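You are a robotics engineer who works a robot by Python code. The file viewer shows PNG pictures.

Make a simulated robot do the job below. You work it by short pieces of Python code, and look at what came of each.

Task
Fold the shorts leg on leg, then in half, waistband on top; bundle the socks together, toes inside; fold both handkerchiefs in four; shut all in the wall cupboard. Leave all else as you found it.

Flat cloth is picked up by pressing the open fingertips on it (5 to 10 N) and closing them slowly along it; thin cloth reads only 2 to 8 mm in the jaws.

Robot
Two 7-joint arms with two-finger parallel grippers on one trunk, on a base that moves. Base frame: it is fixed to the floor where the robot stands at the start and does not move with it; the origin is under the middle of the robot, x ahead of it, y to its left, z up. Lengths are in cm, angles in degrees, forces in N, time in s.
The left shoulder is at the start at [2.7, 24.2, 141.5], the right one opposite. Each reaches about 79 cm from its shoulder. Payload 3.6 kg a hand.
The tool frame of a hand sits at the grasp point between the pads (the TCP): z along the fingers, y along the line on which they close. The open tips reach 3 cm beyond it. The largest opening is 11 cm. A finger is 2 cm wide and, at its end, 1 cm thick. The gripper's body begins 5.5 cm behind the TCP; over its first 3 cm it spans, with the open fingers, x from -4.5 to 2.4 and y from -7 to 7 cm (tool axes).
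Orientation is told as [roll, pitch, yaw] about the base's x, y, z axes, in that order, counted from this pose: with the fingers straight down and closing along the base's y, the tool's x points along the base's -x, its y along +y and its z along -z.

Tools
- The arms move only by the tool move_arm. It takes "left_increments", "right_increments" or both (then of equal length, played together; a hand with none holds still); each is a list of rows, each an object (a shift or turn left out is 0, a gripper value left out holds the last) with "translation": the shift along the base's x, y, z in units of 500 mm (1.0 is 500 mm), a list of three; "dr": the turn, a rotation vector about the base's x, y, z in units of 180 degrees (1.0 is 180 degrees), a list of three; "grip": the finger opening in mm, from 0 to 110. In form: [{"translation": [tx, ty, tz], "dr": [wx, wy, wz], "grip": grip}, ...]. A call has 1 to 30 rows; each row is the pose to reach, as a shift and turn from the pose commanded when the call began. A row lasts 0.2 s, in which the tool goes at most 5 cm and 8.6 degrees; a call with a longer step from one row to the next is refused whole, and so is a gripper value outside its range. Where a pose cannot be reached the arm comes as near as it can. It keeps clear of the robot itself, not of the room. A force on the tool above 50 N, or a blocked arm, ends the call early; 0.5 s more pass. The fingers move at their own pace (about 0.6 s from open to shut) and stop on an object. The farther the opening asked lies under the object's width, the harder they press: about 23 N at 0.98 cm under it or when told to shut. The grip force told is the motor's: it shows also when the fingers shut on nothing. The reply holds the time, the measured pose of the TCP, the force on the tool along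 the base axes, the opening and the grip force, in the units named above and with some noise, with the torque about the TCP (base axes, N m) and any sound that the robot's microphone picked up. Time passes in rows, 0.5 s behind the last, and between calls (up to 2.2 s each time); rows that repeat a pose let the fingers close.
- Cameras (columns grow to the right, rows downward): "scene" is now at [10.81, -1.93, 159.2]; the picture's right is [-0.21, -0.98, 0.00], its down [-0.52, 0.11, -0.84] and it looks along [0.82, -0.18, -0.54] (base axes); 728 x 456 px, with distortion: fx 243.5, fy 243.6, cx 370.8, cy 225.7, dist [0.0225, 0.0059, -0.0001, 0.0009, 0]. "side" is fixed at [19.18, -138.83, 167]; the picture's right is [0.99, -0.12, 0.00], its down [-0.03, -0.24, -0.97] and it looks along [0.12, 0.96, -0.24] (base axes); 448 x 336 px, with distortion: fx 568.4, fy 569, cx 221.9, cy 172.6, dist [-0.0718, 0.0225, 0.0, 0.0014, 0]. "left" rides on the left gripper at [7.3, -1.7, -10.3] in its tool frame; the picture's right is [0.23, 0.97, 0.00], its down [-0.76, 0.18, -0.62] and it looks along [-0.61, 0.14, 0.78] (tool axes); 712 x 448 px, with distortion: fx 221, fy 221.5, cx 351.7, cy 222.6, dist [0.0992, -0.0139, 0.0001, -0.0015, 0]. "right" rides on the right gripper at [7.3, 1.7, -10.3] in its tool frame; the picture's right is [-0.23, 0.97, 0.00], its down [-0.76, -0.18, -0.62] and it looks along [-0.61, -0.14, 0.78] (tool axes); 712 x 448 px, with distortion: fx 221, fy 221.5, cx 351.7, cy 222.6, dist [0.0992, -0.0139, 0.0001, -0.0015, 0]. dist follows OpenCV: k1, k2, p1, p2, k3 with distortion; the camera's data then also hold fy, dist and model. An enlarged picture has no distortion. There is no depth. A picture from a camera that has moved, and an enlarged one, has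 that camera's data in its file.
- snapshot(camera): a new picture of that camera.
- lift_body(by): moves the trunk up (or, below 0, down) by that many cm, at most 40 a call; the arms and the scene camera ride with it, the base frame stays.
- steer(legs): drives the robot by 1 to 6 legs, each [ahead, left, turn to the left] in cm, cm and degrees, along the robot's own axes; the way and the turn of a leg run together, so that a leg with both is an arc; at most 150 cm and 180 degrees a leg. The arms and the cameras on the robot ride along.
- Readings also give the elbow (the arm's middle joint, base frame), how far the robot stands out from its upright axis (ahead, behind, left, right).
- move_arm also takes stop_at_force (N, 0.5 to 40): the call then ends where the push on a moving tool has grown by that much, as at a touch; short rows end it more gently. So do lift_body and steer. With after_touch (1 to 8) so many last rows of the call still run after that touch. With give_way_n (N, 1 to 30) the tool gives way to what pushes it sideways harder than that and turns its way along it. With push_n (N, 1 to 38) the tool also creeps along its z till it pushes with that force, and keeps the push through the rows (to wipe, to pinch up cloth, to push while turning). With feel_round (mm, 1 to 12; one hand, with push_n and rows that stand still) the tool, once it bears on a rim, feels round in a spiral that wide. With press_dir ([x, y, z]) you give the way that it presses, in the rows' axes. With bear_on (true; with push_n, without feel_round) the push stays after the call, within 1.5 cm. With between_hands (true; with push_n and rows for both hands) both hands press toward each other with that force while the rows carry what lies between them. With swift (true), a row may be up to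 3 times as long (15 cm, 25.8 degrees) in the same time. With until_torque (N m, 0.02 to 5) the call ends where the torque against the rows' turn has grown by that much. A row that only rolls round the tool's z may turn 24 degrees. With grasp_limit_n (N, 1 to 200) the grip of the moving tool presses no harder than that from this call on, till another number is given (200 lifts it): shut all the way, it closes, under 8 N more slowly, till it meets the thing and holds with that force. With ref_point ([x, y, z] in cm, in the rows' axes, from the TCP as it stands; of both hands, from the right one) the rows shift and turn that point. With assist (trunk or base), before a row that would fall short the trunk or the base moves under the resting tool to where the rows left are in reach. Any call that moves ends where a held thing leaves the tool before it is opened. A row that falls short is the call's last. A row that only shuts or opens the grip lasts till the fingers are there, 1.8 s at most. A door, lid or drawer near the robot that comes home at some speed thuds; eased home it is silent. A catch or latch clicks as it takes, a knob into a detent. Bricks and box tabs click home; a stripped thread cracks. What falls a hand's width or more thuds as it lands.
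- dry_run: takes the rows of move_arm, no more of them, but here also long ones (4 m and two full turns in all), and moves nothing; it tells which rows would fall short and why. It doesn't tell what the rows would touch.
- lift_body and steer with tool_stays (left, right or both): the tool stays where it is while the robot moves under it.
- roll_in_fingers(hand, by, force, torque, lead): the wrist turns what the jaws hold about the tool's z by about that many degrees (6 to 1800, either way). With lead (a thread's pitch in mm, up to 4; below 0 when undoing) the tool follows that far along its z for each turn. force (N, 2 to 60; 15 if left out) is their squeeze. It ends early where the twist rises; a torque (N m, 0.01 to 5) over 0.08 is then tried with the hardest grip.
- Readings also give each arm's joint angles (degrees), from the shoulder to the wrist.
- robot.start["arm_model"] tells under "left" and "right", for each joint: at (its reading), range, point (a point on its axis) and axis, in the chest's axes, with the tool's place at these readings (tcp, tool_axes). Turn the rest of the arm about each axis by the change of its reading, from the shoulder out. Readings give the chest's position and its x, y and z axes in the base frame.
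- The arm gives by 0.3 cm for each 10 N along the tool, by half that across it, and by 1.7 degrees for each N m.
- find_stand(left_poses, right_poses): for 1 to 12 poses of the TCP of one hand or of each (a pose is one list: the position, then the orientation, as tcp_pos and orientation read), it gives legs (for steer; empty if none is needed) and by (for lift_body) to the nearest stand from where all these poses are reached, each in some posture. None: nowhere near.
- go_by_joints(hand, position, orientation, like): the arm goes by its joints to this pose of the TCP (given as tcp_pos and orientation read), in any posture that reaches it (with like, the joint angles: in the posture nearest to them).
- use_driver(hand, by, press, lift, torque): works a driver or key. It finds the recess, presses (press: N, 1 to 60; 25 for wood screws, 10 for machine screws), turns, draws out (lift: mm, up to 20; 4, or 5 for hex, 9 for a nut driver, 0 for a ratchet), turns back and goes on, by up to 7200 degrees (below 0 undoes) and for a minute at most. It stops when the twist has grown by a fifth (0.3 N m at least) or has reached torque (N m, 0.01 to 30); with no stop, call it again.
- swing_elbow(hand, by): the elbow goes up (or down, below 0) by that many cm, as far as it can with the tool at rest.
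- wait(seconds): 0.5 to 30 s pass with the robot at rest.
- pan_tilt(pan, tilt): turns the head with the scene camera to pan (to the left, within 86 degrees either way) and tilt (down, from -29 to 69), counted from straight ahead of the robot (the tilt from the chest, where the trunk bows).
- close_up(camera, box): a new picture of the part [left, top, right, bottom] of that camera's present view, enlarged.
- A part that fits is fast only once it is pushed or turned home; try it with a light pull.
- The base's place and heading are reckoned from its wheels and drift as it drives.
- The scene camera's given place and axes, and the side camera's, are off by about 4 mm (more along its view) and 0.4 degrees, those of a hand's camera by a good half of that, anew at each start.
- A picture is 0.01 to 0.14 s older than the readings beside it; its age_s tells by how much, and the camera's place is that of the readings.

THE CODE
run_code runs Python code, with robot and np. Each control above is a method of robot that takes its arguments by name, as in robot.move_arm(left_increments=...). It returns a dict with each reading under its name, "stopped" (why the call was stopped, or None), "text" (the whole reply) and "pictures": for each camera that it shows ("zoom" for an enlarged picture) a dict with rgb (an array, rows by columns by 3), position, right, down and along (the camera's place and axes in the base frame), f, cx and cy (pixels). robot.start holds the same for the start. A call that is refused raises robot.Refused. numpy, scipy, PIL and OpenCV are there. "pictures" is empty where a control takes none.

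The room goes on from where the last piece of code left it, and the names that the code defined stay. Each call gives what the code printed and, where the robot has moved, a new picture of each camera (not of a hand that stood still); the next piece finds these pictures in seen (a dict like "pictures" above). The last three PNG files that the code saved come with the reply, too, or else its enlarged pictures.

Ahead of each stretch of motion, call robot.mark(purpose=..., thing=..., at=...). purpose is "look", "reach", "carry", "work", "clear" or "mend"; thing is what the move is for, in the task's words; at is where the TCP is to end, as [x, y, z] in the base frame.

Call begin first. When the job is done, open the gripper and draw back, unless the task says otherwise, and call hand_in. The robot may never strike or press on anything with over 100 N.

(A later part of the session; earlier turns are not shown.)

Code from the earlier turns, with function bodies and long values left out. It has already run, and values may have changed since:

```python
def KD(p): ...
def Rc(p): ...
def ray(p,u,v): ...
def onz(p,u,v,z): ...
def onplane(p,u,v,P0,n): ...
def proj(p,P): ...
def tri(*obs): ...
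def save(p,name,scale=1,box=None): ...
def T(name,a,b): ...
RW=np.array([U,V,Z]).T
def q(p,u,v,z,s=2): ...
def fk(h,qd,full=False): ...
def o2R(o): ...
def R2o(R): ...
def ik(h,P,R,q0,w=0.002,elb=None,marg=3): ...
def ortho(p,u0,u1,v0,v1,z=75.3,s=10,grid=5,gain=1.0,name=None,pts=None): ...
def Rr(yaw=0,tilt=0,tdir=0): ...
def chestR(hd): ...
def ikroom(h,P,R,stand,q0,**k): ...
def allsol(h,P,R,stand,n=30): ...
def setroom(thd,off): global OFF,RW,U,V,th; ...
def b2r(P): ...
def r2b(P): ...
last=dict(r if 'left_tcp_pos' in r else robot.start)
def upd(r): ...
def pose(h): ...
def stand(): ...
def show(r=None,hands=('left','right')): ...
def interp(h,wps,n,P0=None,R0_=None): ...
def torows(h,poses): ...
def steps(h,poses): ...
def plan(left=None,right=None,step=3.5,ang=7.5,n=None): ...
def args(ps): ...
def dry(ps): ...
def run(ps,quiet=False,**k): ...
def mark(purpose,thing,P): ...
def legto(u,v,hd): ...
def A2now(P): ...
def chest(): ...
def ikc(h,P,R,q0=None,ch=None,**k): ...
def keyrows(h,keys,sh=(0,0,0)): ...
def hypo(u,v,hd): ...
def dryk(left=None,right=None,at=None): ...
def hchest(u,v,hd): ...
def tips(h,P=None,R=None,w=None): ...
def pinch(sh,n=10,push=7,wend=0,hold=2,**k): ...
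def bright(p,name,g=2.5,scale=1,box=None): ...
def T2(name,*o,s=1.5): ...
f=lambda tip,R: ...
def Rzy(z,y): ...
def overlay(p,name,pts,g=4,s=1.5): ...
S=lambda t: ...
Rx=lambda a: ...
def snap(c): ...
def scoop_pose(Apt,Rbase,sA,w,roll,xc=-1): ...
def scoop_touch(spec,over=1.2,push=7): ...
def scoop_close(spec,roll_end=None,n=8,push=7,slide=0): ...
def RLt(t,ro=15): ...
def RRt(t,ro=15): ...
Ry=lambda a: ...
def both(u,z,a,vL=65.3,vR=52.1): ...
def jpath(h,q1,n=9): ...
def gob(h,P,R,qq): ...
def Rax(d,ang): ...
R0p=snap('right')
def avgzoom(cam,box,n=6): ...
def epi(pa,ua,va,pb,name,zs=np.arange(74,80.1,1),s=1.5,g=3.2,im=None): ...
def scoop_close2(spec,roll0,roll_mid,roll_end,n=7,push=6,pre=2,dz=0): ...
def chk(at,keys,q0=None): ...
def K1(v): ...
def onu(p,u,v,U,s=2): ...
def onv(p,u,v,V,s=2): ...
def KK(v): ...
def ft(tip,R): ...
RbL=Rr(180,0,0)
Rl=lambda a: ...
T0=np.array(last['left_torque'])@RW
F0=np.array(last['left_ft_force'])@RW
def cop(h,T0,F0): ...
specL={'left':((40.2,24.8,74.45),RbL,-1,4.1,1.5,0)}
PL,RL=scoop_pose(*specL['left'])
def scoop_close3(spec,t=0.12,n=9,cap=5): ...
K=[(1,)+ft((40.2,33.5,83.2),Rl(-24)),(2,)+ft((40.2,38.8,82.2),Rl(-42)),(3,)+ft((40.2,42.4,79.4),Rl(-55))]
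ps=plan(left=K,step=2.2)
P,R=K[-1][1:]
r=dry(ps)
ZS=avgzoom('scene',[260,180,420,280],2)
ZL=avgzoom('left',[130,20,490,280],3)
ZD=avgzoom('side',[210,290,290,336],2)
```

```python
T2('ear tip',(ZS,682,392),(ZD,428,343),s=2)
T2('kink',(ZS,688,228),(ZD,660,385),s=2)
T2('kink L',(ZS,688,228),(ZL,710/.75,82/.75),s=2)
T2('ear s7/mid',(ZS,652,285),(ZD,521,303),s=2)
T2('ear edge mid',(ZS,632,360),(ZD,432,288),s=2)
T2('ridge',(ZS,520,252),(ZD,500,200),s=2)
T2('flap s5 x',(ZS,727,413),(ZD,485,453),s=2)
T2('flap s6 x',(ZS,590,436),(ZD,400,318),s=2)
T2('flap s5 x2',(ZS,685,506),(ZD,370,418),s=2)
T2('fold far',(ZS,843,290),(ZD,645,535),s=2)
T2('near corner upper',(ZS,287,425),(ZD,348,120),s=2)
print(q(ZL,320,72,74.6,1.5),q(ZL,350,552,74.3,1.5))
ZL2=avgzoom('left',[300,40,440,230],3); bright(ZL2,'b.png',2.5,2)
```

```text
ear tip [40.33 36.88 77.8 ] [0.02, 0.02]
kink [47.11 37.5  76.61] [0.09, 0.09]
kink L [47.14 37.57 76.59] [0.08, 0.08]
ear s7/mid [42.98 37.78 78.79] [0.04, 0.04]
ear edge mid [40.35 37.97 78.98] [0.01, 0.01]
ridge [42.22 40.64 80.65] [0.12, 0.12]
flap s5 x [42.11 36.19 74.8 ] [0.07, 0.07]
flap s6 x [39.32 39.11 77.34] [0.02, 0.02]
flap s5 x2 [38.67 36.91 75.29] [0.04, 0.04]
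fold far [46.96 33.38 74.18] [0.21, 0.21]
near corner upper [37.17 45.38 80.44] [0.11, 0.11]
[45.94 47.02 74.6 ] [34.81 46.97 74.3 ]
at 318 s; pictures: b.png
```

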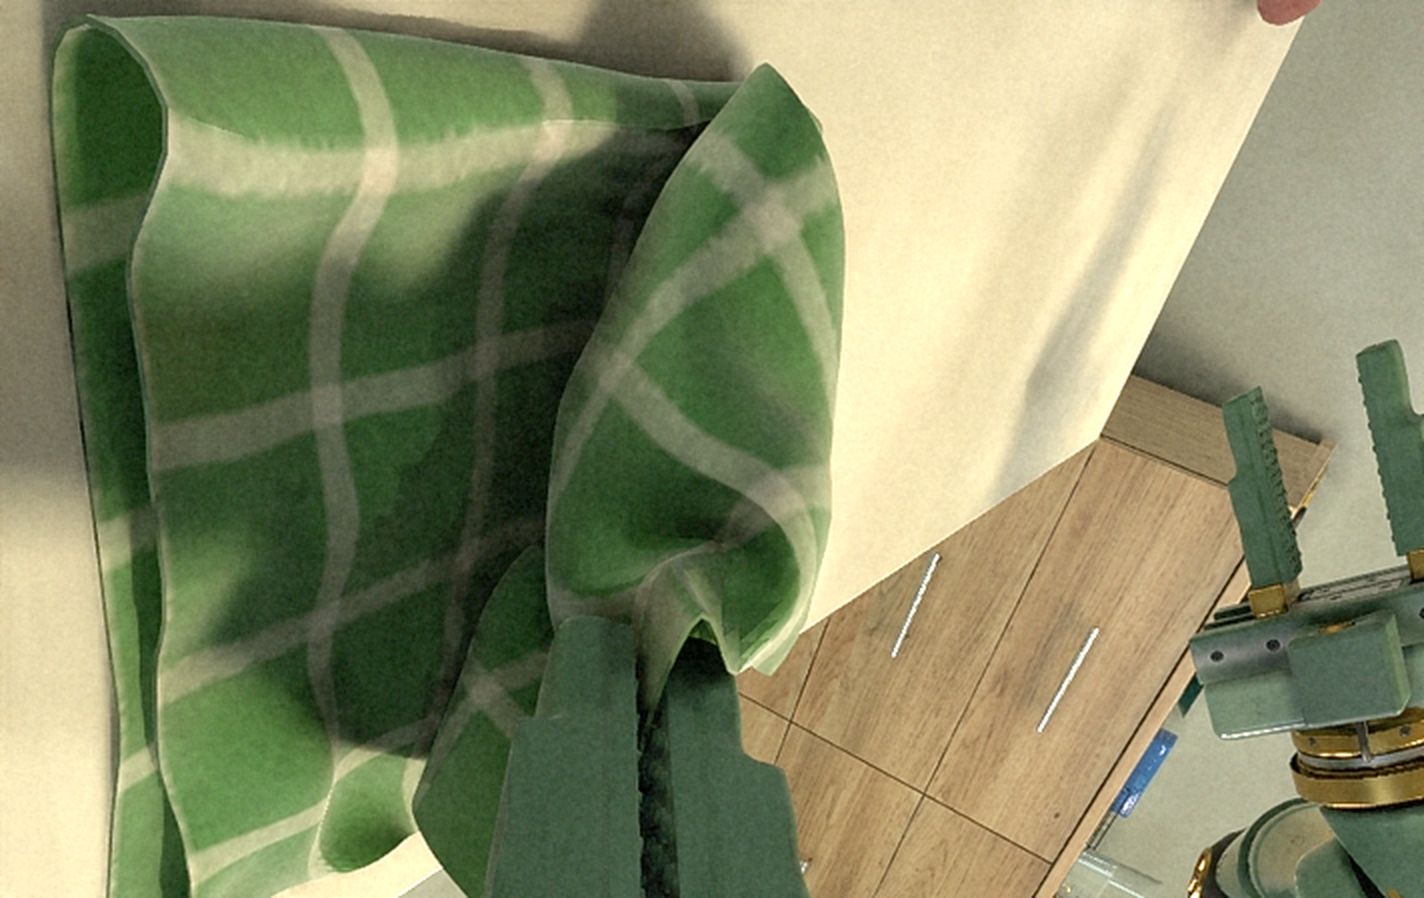

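```python
Rf=Rr(161,57,65); print(Rf[:,2],Rf[:,1],Rf[:,0])
mark('mend','green handkerchief',(45,42,84))
K=[(3.5,)+ft((42.5,20,81.5),Rr(135,54,40))+(0,),(6,)+ft((41.6,32.5,78),Rf)+(0,),(7,)+ft((43,37.4,76.7),Rf)]
ps=plan(right=K,step=3)
qq=None
for P,R,g in ps['right'][1::3]:
    qq,e,pts=ikc('right',P,R,qq); print(np.round(P+3*R[:,2],1),np.round(qq),round(float(e),2),'elb',np.round(pts[3]),'wr',np.round(pts[5]))
r=dry(ps)
if 'every row' in r['text']: run(ps)
ZS=avgzoom('scene',[260,180,420,280],2); bright(ZS,'a.png',2.0,2)
ZL=avgzoom('left',[230,20,490,240],3); bright(ZL,'b.png',2.5,1.5)
ZR=avgzoom('right',[230,80,490,270],3); bright(ZR,'c.png',2.5,1.5)
```

```text
[ 0.35  0.76 -0.54] [-0.13 -0.54 -0.83] [ 0.93 -0.37  0.09]
[42.5  6.7 83. ] [ 78.  60. -71. 127.  54. -80.  -9.] 0.0 elb [ 12. -21.  96.] wr [26.  4. 97.]
[42.7 14.3 82.3] [ 78.  54. -74. 124.  51. -65. -26.] 0.0 elb [ 14. -19.  95.] wr [27.  6. 96.]
[42.3 22.9 80.9] [ 80.  46. -78. 116.  55. -49. -47.] 0.0 elb [ 17. -16.  94.] wr [30. 10. 94.]
[41.7 31.2 78.4] [ 83.  35. -85. 103.  67. -34. -74.] 0.0 elb [ 20. -11.  94.] wr [33. 15. 90.]
[43.  37.4 76.7] [ 83.  23. -87.  91.  69. -32. -79.] 0.0 elb [22. -5. 93.] wr [35. 21. 89.]
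DRY 14 every row is in reach
  > right joints allow a turn about the tool's z of: [280.0, -260.0]
right P [41.89 35.23 78.34] z [ 0.35  0.76 -0.54] y [-0.14 -0.53 -0.83] w 0.0 gf 16.8 F [-0.17  0.27  0.1 ] 
   q [84.2, 23.2, -87.8, 91.5, 68.4, -31.3, -78.2] elb [22.61 -5.04 92.88]
stand [-17.7   28.27   0.4  105.03] t 320.7
at 321 s; pictures: scene, right, side, a.png, b.png, c.png
```

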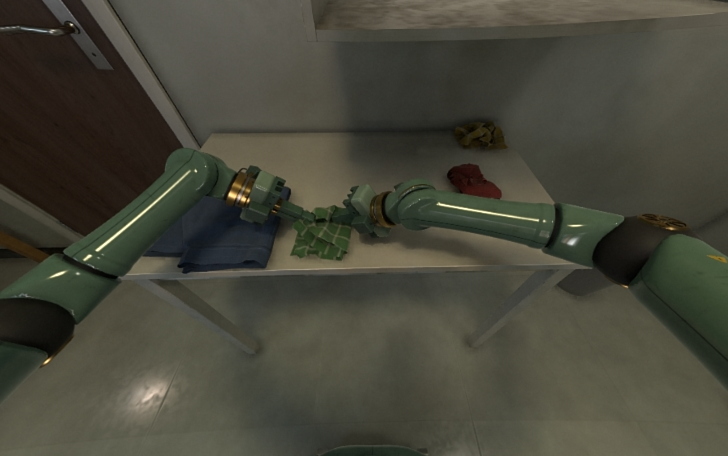

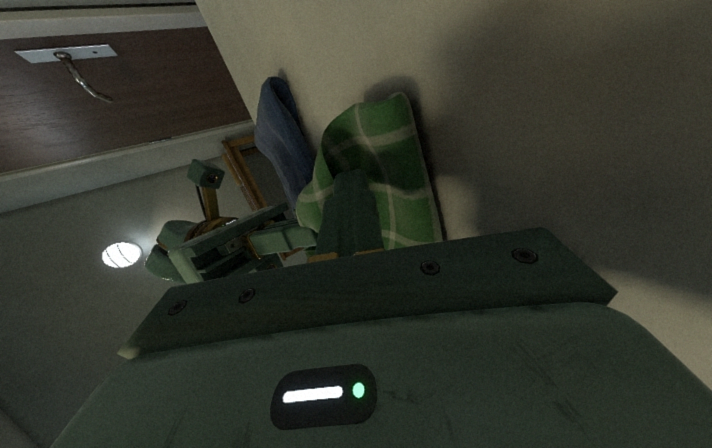

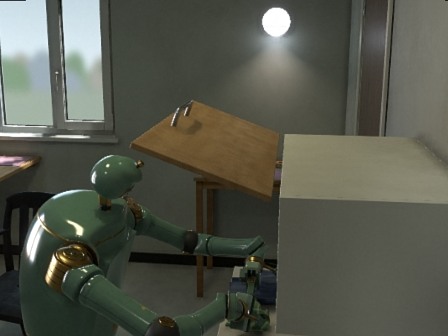

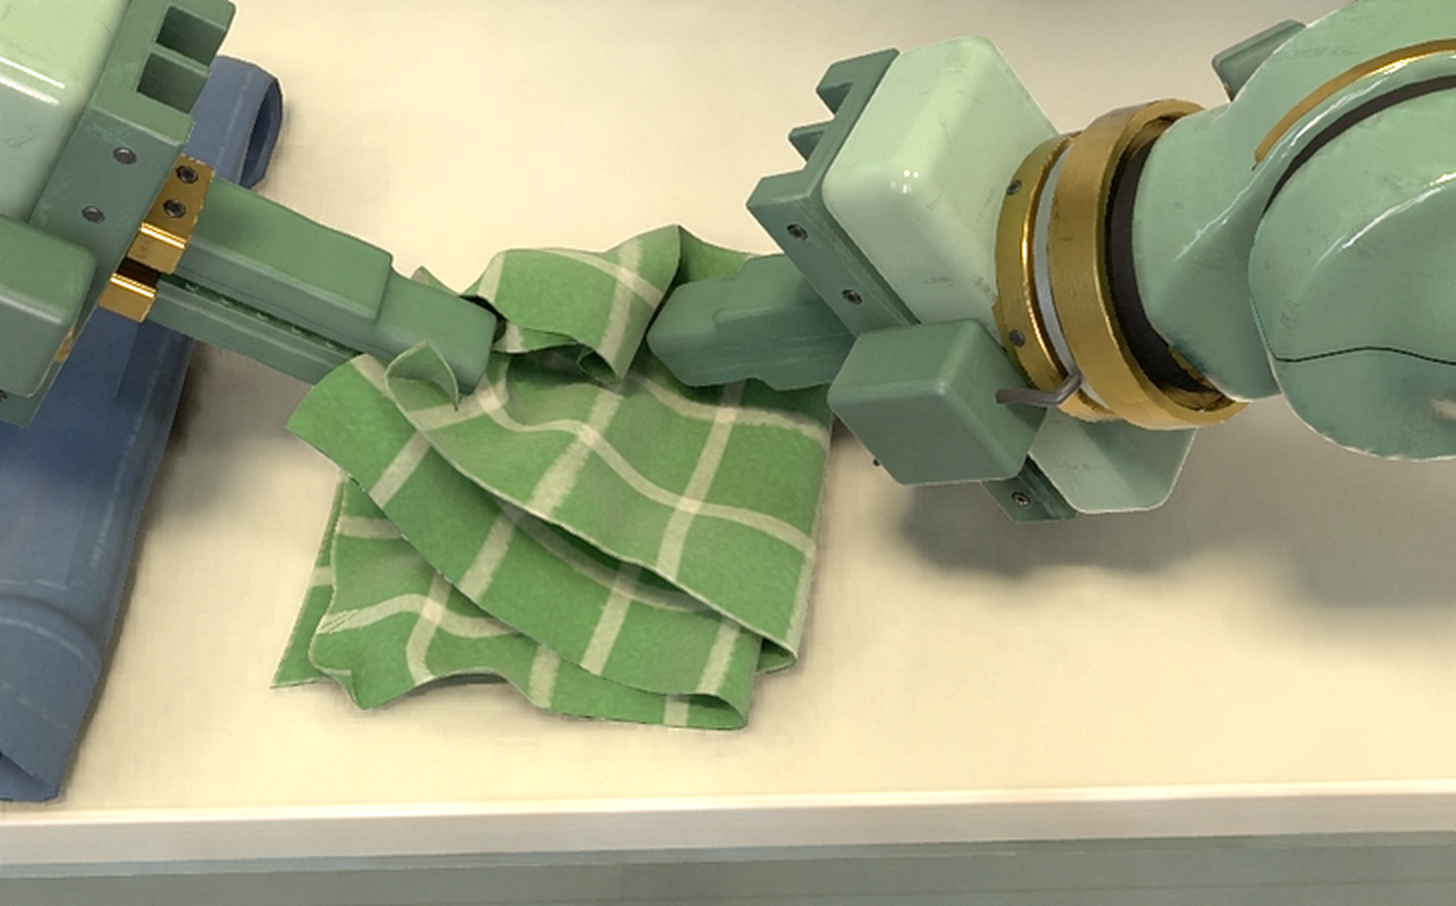

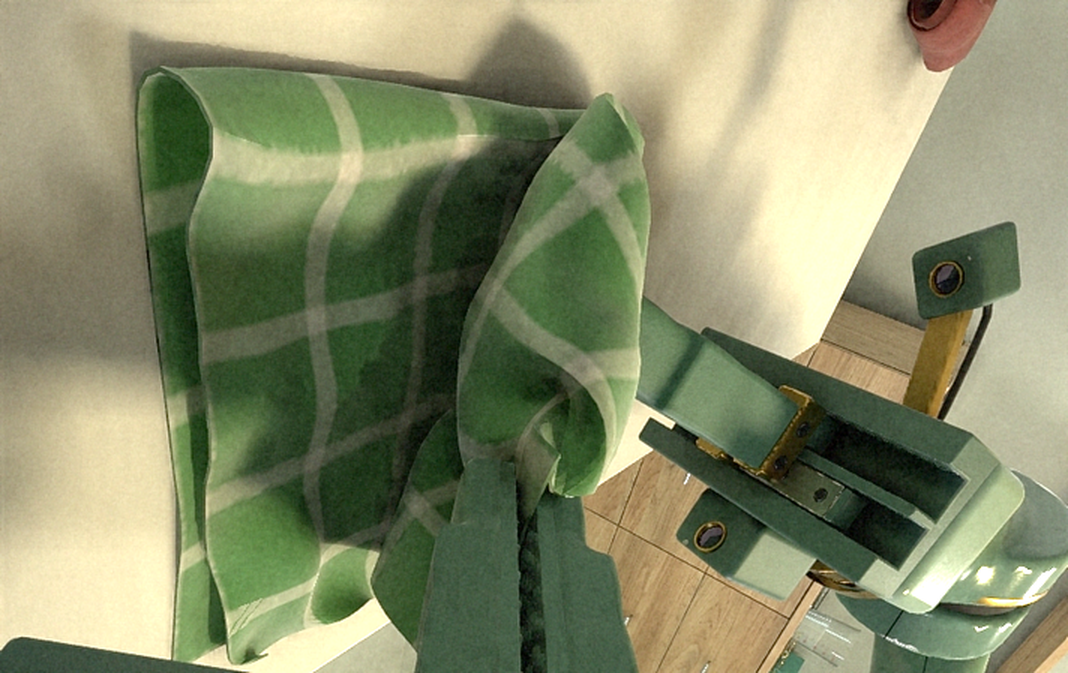

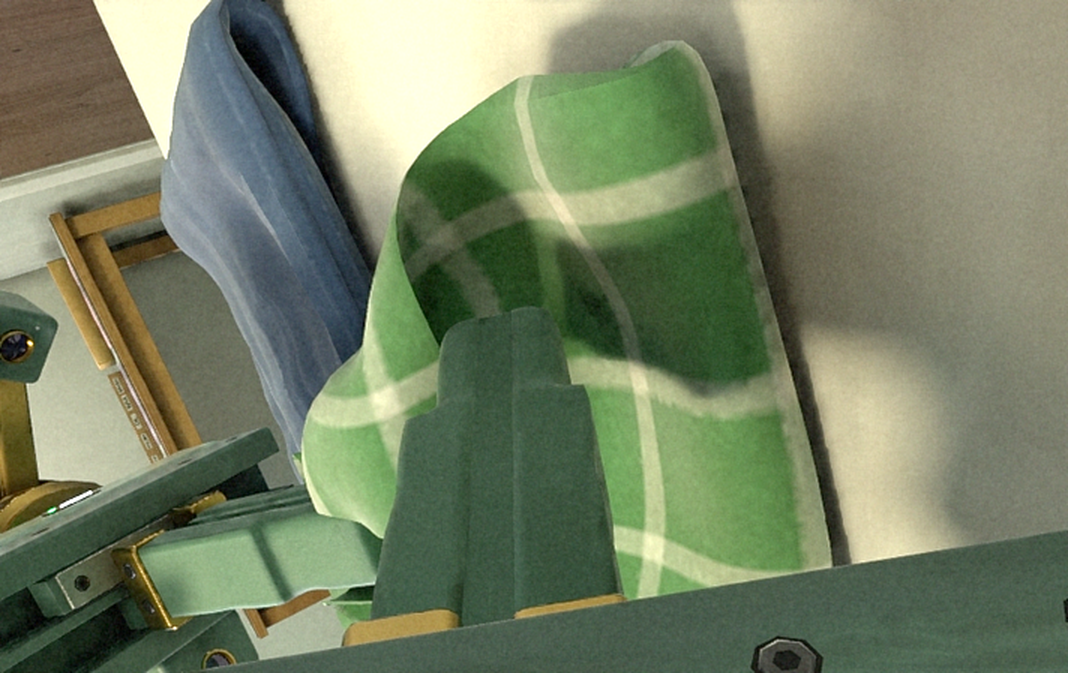

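```python
Rf2=Rr(161,59,65)
K=[(1,)+ft((43.3,36.8,75.85),Rf2),(2,)+ft((43.8,39.0,76.0),Rf2),(3.5,)+ft((43.9,39.8,79.3),Rf2),(5,)+ft((44.8,41.8,81.8),Rf),(6.5,)+ft((46.3,44.6,82.5),Rf)]
ps=plan(right=K,step=1.5)
r=dry(ps)
if 'every row' in r['text']: run(ps)
ZS=avgzoom('scene',[260,180,420,280],2); bright(ZS,'a.png',2.0,2)
ZL=avgzoom('left',[230,20,490,240],3); bright(ZL,'b.png',2.5,1.5)
ZR=avgzoom('right',[230,80,490,270],3); bright(ZR,'c.png',2.5,1.5)
```

```text
DRY 15 every row is in reach
  > right joints allow a turn about the tool's z of: [280.0, -290.0]
right P [45.24 42.27 84.13] z [ 0.35  0.76 -0.55] y [-0.13 -0.54 -0.83] w 0.0 gf 17.4 F [ 0.22  0.36 -0.1 ] 
   q [92.0, 9.9, -86.5, 78.0, 78.8, -35.8, -80.3] elb [25.18  2.18 96.5 ]
stand [-17.7   28.27   0.4  105.03] t 324.1
at 324 s; pictures: scene, right, side, a.png, b.png, c.png
```

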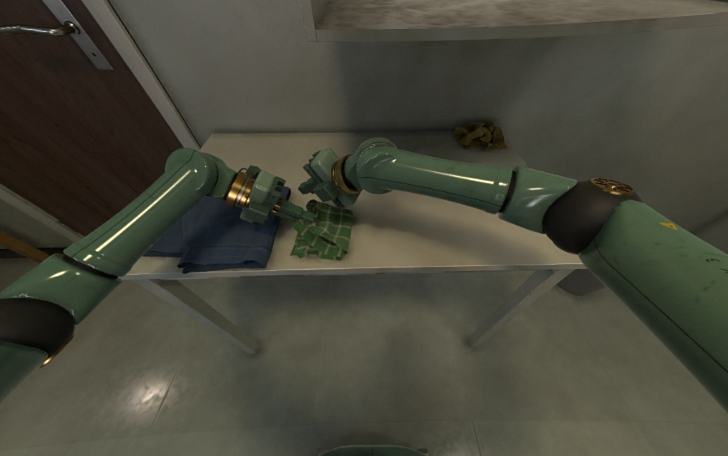

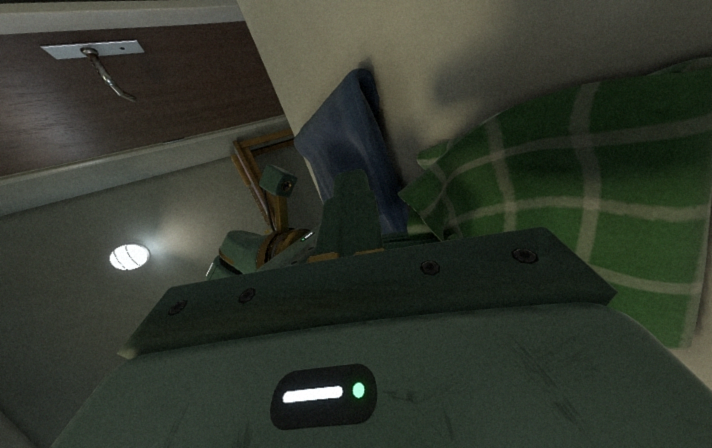

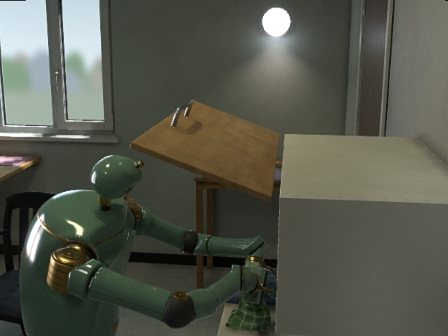

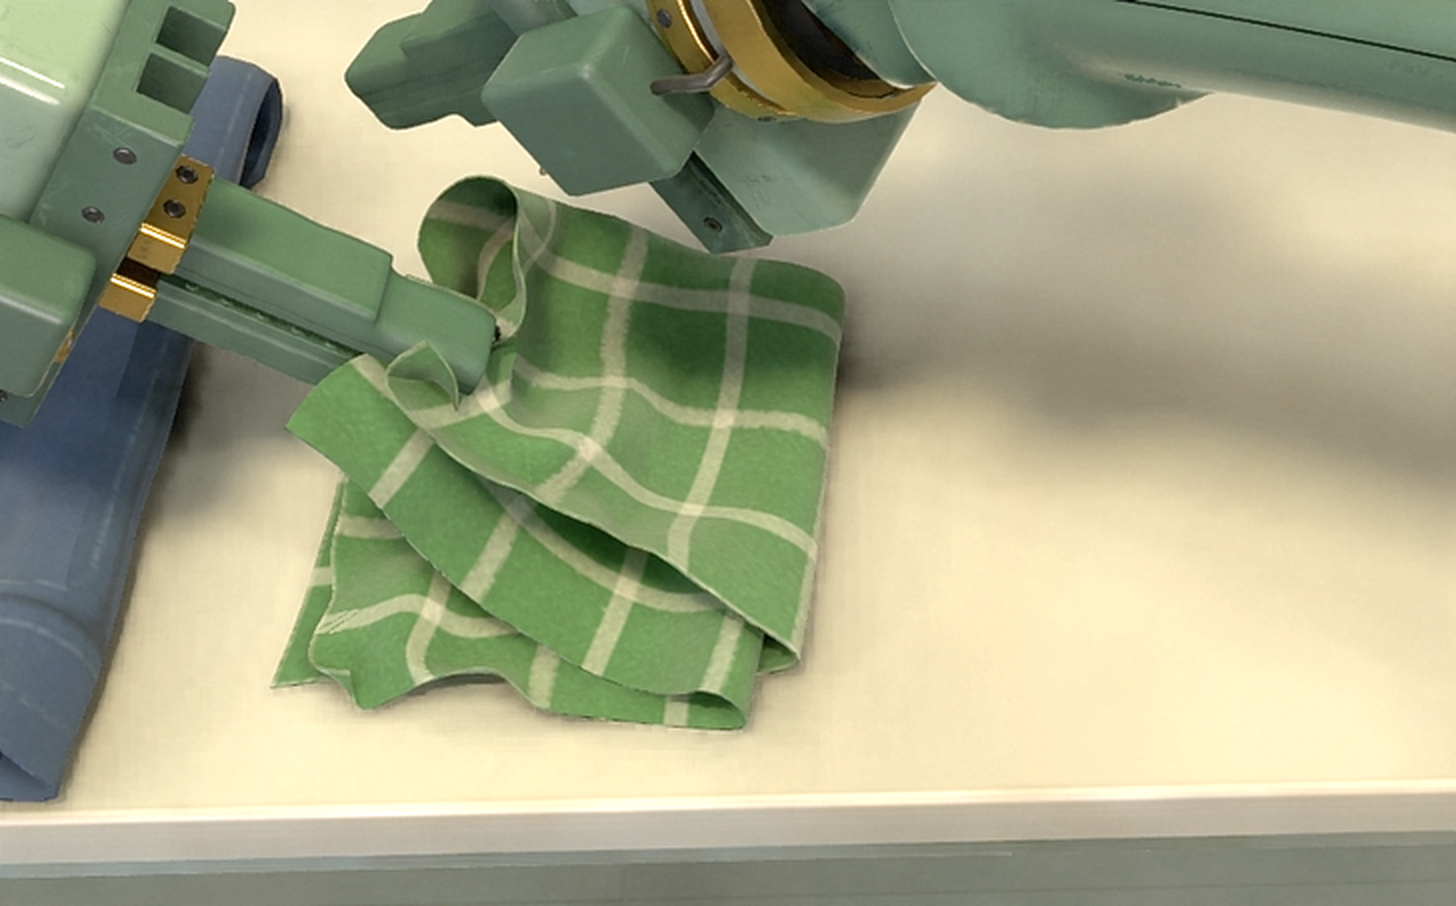

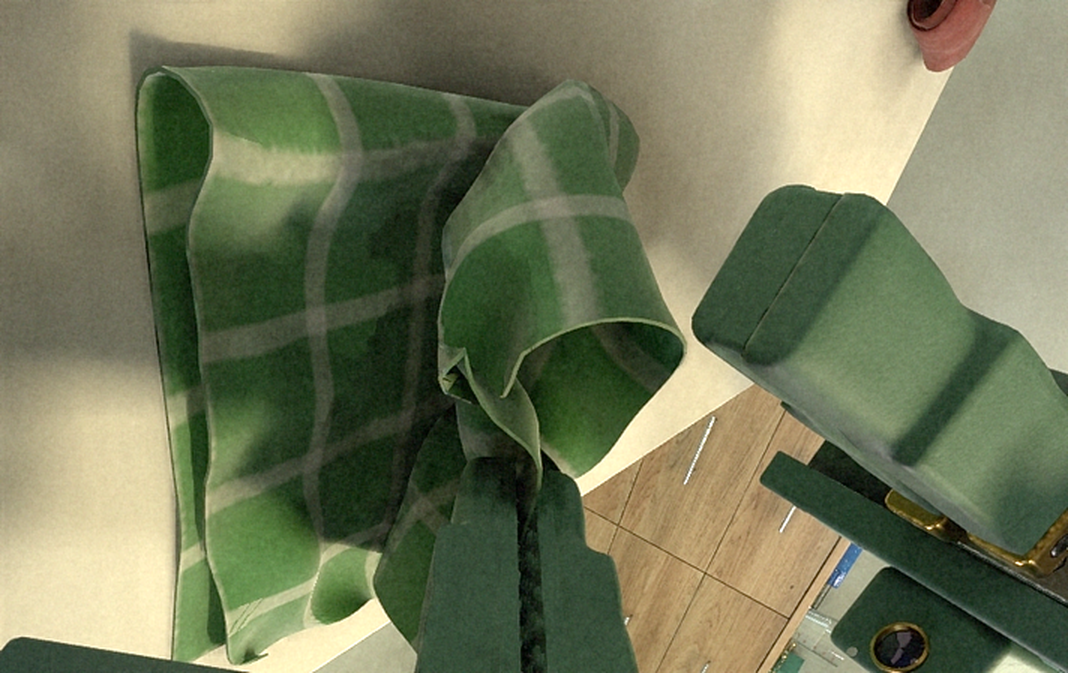

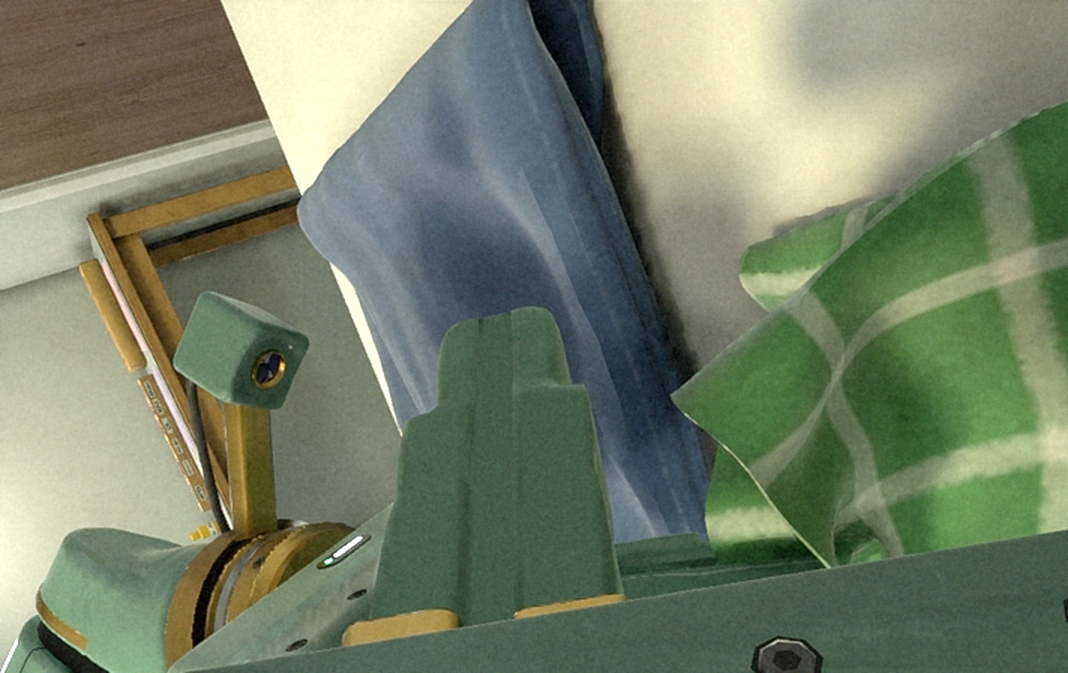

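```python
mark('work','green handkerchief',(40.2,46.2,79))
K=[(1,)+ft((40.2,43.5,78.2),Rl(-54)),(2,)+ft((40.2,43.8,77.2),Rl(-52))]
run(plan(left=K,step=1),quiet=True)
ZS0=avgzoom('scene',[260,180,420,280],1); bright(ZS0,'c.png',2.0,1.5)
P0,R0h=pose('left'); up=R0h[:,1]
mark('clear','green handkerchief',P0+[0,6,5])
W={'left':[(P0+up*.55,R0h,14),(P0+up*1.0,R0h,24),(P0+up*1.0+[0,.8,.1],R0h,26),(P0+up*1.0+[0,2.2,.4],R0h,26),(P0+up*1.0+[0,3.8,1.3],R0h,26),(P0+up*1.0+[0,5,3],R0h,26)]}
r=dry(W)
if 'every row' in r['text']: run(W)
ZS=avgzoom('scene',[260,180,420,280],2); bright(ZS,'a.png',2.0,2)
ZL=avgzoom('left',[230,20,490,240],3); bright(ZL,'b.png',2.5,1.5)
```

```text
DRY 6 every row is in reach
  > left joints allow a turn about the tool's z of: [80.0, -330.0]
left P [40.19 50.62 82.85] z [ 0.   -0.79 -0.61] y [ 0.   -0.61  0.79] w 2.42 gf 0.1 F [ 0.37  0.19 -0.3 ] 
   q [63.7, 46.1, -39.7, 84.9, 136.5, -95.8, -128.1] elb [12.75 74.07 90.29]
stand [-17.7   28.27   0.4  105.03] t 327.0
at 327 s; pictures: scene, left, side, c.png, a.png, b.png
```

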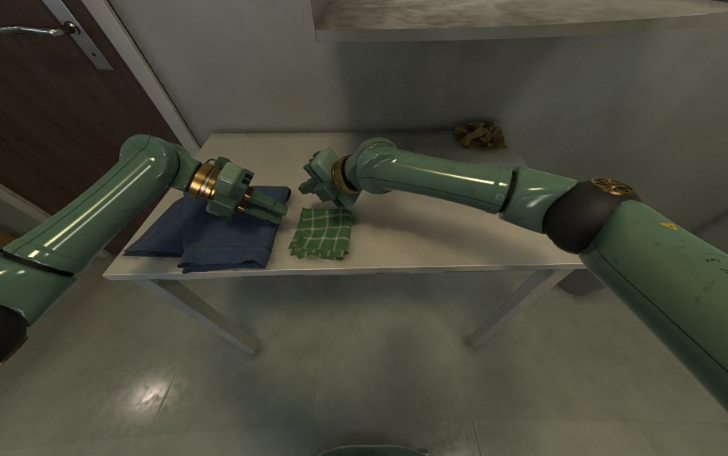

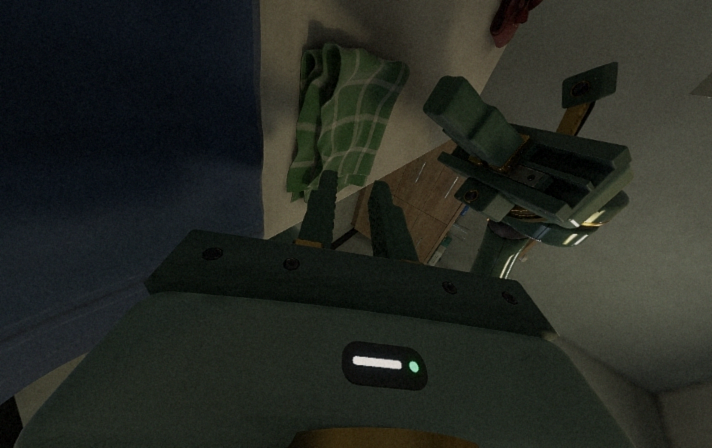

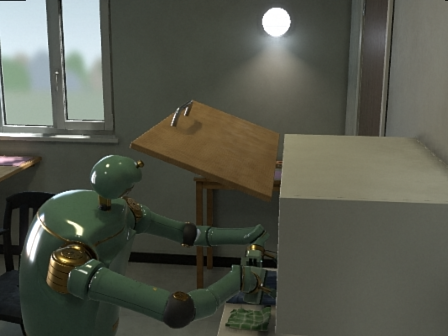

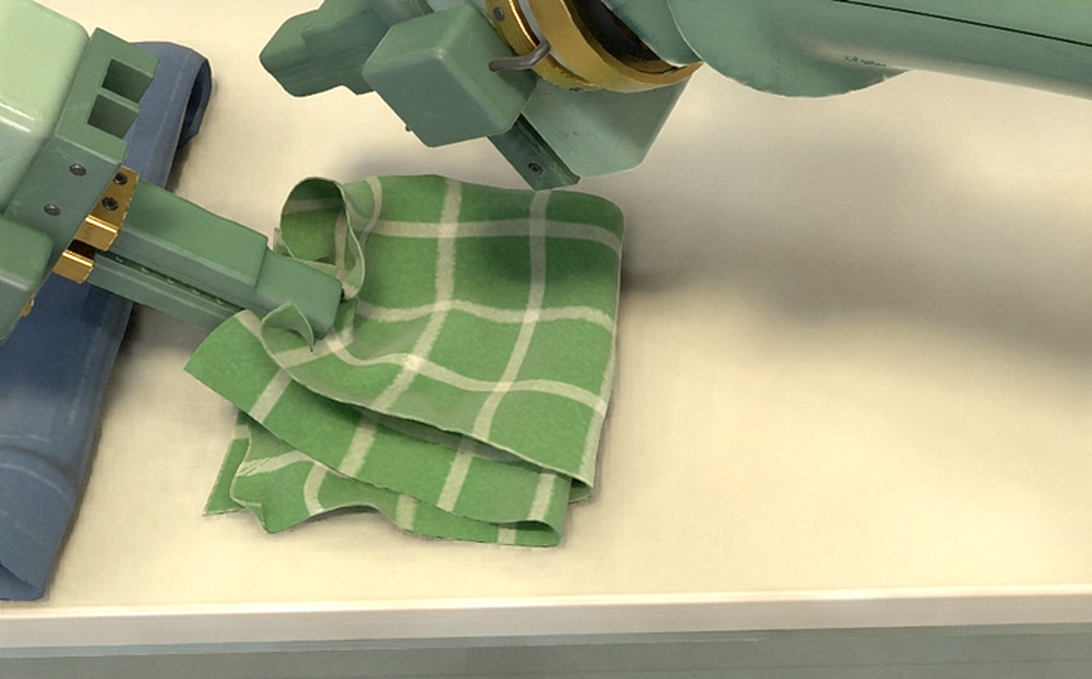

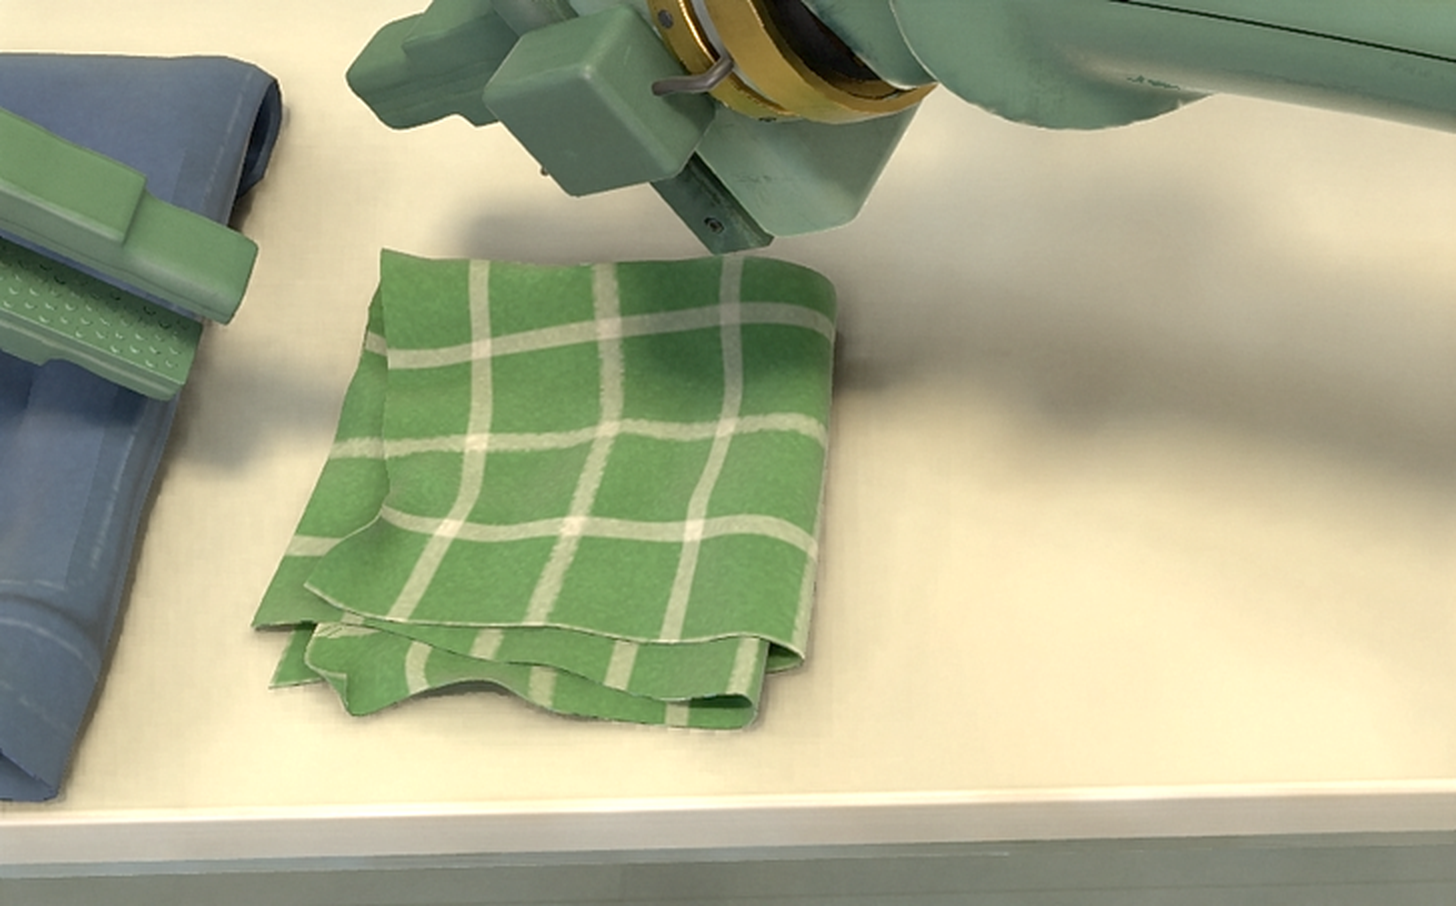

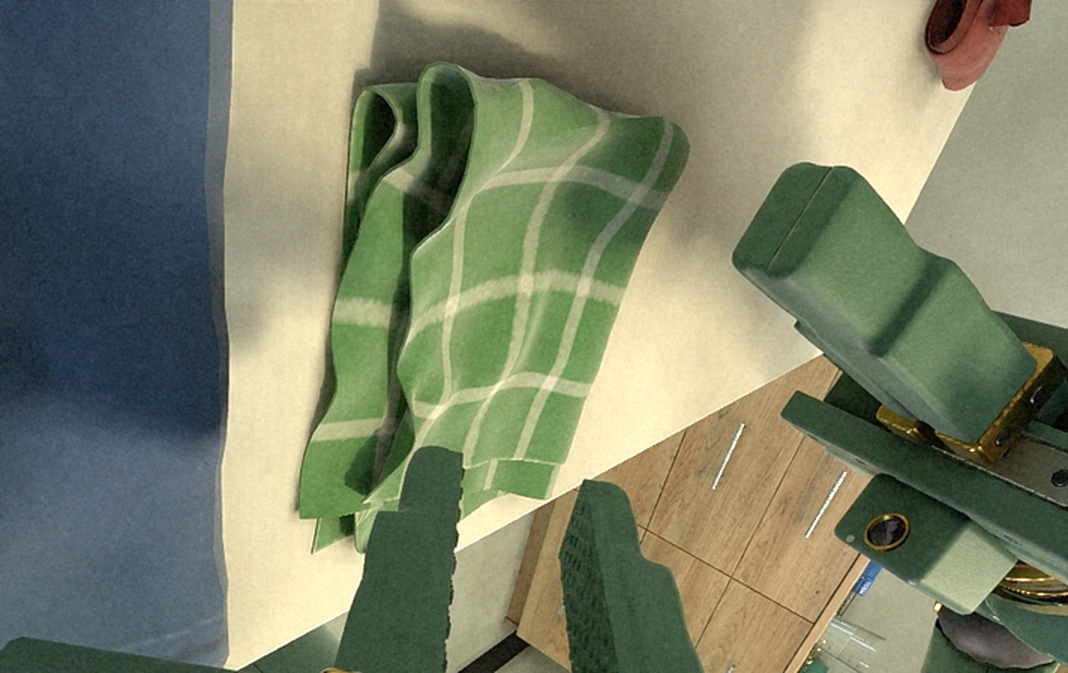

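```python
ZY=avgzoom('scene',[440,105,520,160],3); bright(ZY,'a.png',3.0,2)
S1=snap('scene')
print('table',q(S1,104,276,74,1),q(S1,599,264,74,1))
RgL=Rx(-8)@Rr(270,2,0); RgR=Rx(8)@Rr(90,2,0)
print(RgL[:,2],RgL[:,0],RgR[:,2],RgR[:,0])
for at in [(6,-8.5,0),(8,-8.5,0),(9.5,-8.5,0)]:
    KL=[((72,-2,85),Rx(-8)@Rr(270,35,0)),((77.5,-2,77.3),RgL)]; KR=[((72,-15,85),Rx(8)@Rr(90,35,0)),((77.5,-15,77.3),RgR)]
    chk(at,{'left':KL,'right':KR},q0={'left':[95,10,-78,50,100,-105,-20],'right':[83,8,-57,60,85,-115,-15]}); dryk(KL,KR,at=at)
```

```text
table [29.28 82.66 74.  ] [ 32.66 -19.1   74.  ]
[ 0.03 -0.14 -0.99] [ 0.    0.99 -0.14] [ 0.03  0.14 -0.99] [-0.   -0.99 -0.14]
left [72 -2 85] [ 89.  22. -73.  93.  73. -95.   8.] 0.0 elb [47. 25. 96.] wr [ 61.   0. 100.] d 46
left [78. -2. 77.] [ 96. -10. -62.  11.  94. -96. -42.] 0.45 elb [ 49.   8. 100.] wr [76.  1. 96.] d 60
right [ 72 -15  85] [  76.   17.  -54.   94.   67. -108.    2.] 0.0 elb [ 45. -39.  90.] wr [ 61. -17. 100.] d 45
right [ 78. -15.  77.] [ 95. -10. -47.  11.  80. -98. -42.] 0.36 elb [ 49. -25. 100.] wr [ 76. -18.  96.] d 60
(6, -8.5, 0) left hand would fall short: row 2 (row 2: the arm is stretched; short by 0.4 cm and 1.0 degrees; the last pose is in reach with the trunk moved by -10.0 cm; with assist the robot looks for a place from which the rows are in reach)
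right hand would fall short: row 2 (row 2: the arm is stretched; short by 0.4 cm and 1.0 degrees; the last pose is in reach with the trunk moved by -10.0 cm; with assist the robot looks for a place from which the rows are in reach)
left [72 -2 85] [ 88.  24. -73.  98.  74. -98.  12.] 0.0 elb [49. 26. 96.] wr [ 61.   0. 100.] d 44
left [78. -2. 77.] [  91.    1.  -66.   36.   99. -102.  -27.] 0.0 elb [51. 14. 97.] wr [77.  1. 96.] d 59
right [ 72 -15  85] [  74.   18.  -54.   99.   68. -112.    6.] 0.0 elb [ 47. -40.  89.] wr [ 61. -17. 100.] d 44
right [ 78. -15.  77.] [  87.   -1.  -49.   37.   86. -109.  -26.] 0.0 elb [ 50. -29.  95.] wr [ 77. -18.  96.] d 59
(8, -8.5, 0) every row is in reach
left [72 -2 85] [  88.   25.  -73.  102.   74. -101.   15.] 0.0 elb [50. 27. 95.] wr [ 61.   0. 100.] d 42
left [78. -2. 77.] [  90.    5.  -67.   46.  100. -104.  -20.] 0.0 elb [52. 16. 96.] wr [77.  1. 96.] d 57
right [ 72 -15  85] [  73.   19.  -54.  103.   69. -114.    9.] 0.0 elb [ 48. -40.  89.] wr [ 61. -17. 100.] d 42
right [ 78. -15.  77.] [  83.    2.  -49.   47.   88. -114.  -19.] 0.0 elb [ 51. -31.  94.] wr [ 77. -18.  96.] d 57
(9.5, -8.5, 0) every row is in reach
at 327 s; pictures: scene, side, a.png
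```

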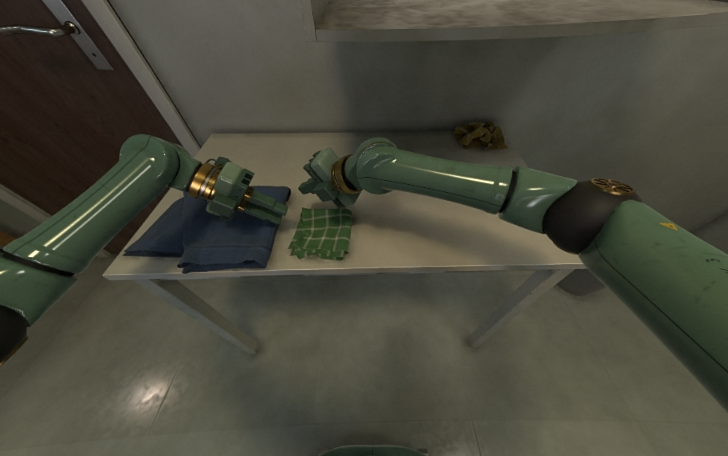

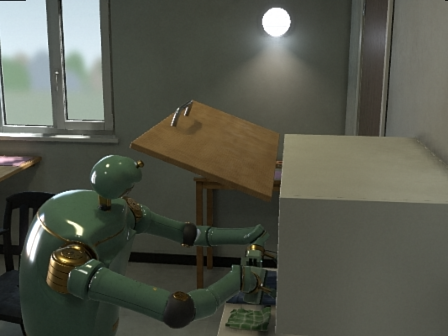

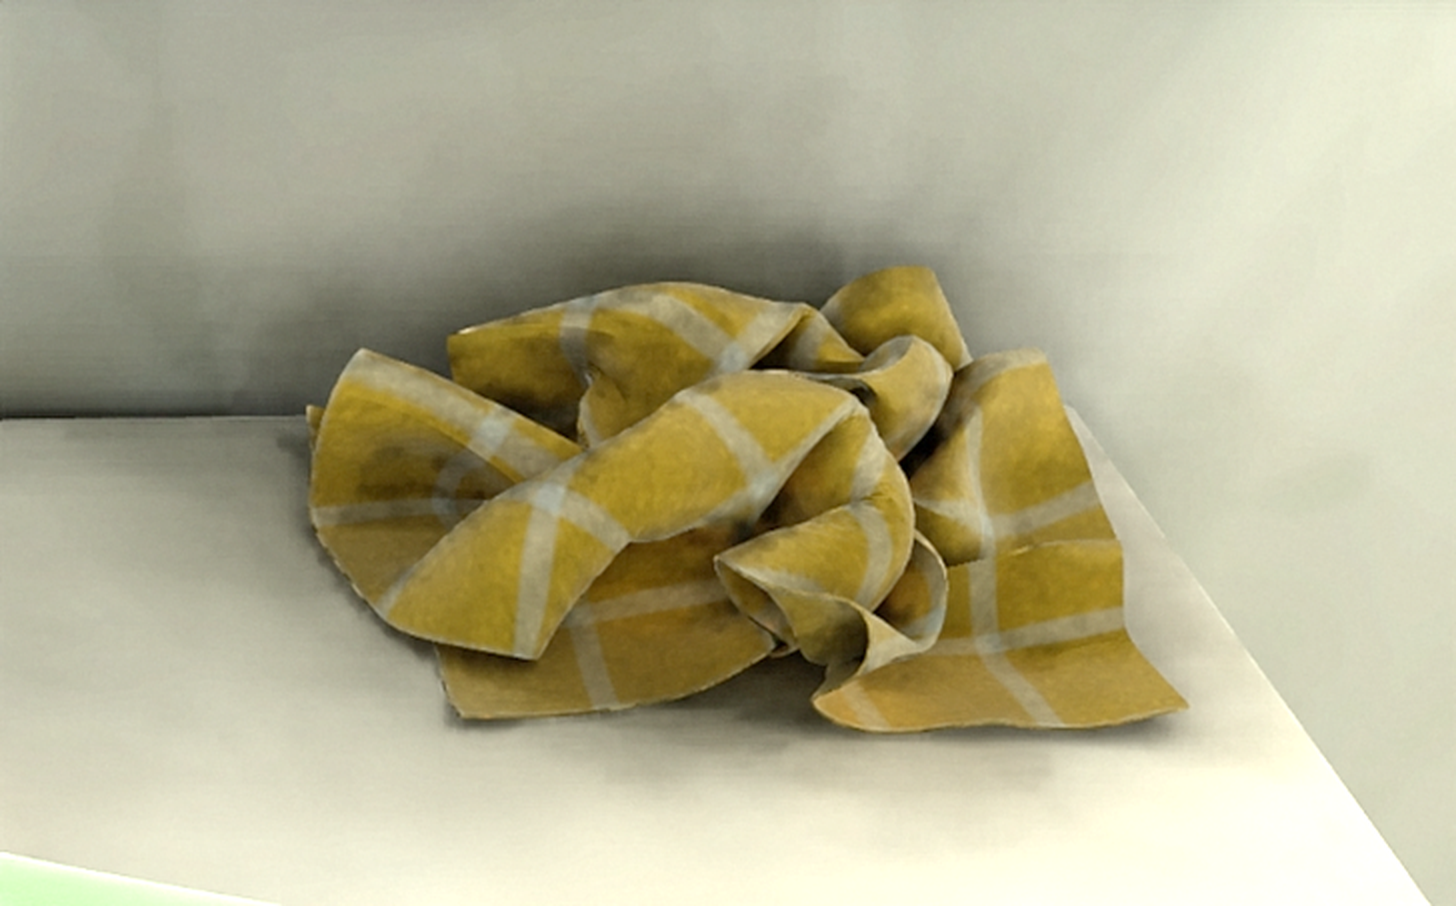

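```python
print('corners now',q(ZY,462,717,74.3),q(ZY,1188,707,74.3),'table edge',q(ZY,1430,900,74))
print('corners old frame',q(R0p,840,319,74.0),q(R0p,1324,197,74.0))
for z_ in (75,76,77): print('overhang tip',z_,q(ZY,535,658,z_),q(R0p,858,277,z_))
D1=snap('side'); su,sv,sh,_=stand()
for a in [(115,154),(130,158),(141,170),(143,165)]: print('head',onv(D1,a[0],a[1],sv,1)-[su,0,0])
for a in [(131,146),(272,198),(200,173)]: print('flap near edge',onv(D1,a[0],a[1],-29,1))
ZD=avgzoom('side',[80,120,290,220],1); bright(ZD,'b.png',1.6,2)
```

```text
corners now [75.45 -1.02 74.3 ] [ 75.89 -15.51  74.3 ] table edge [ 69.89 -18.11  74.  ]
corners old frame [76.44 -2.72 74.  ] [ 76.08 -17.4   74.  ]
overhang tip 75 [76.43 -2.5  75.  ] [77.73 -3.68 75.  ]
overhang tip 76 [74.82 -1.79 76.  ] [77.4  -3.61 76.  ]
overhang tip 77 [73.21 -1.09 77.  ] [77.07 -3.53 77.  ]
head [ 18.67  28.27 131.78]
head [ 23.19  28.27 130.69]
head [ 26.39  28.27 127.15]
head [ 27.05  28.27 128.68]
flap near edge [ 22.3 -29.  146.1]
flap near edge [ 48.77 -29.   136.89]
flap near edge [ 35.32 -29.   141.27]
at 327 s; pictures: b.png
```

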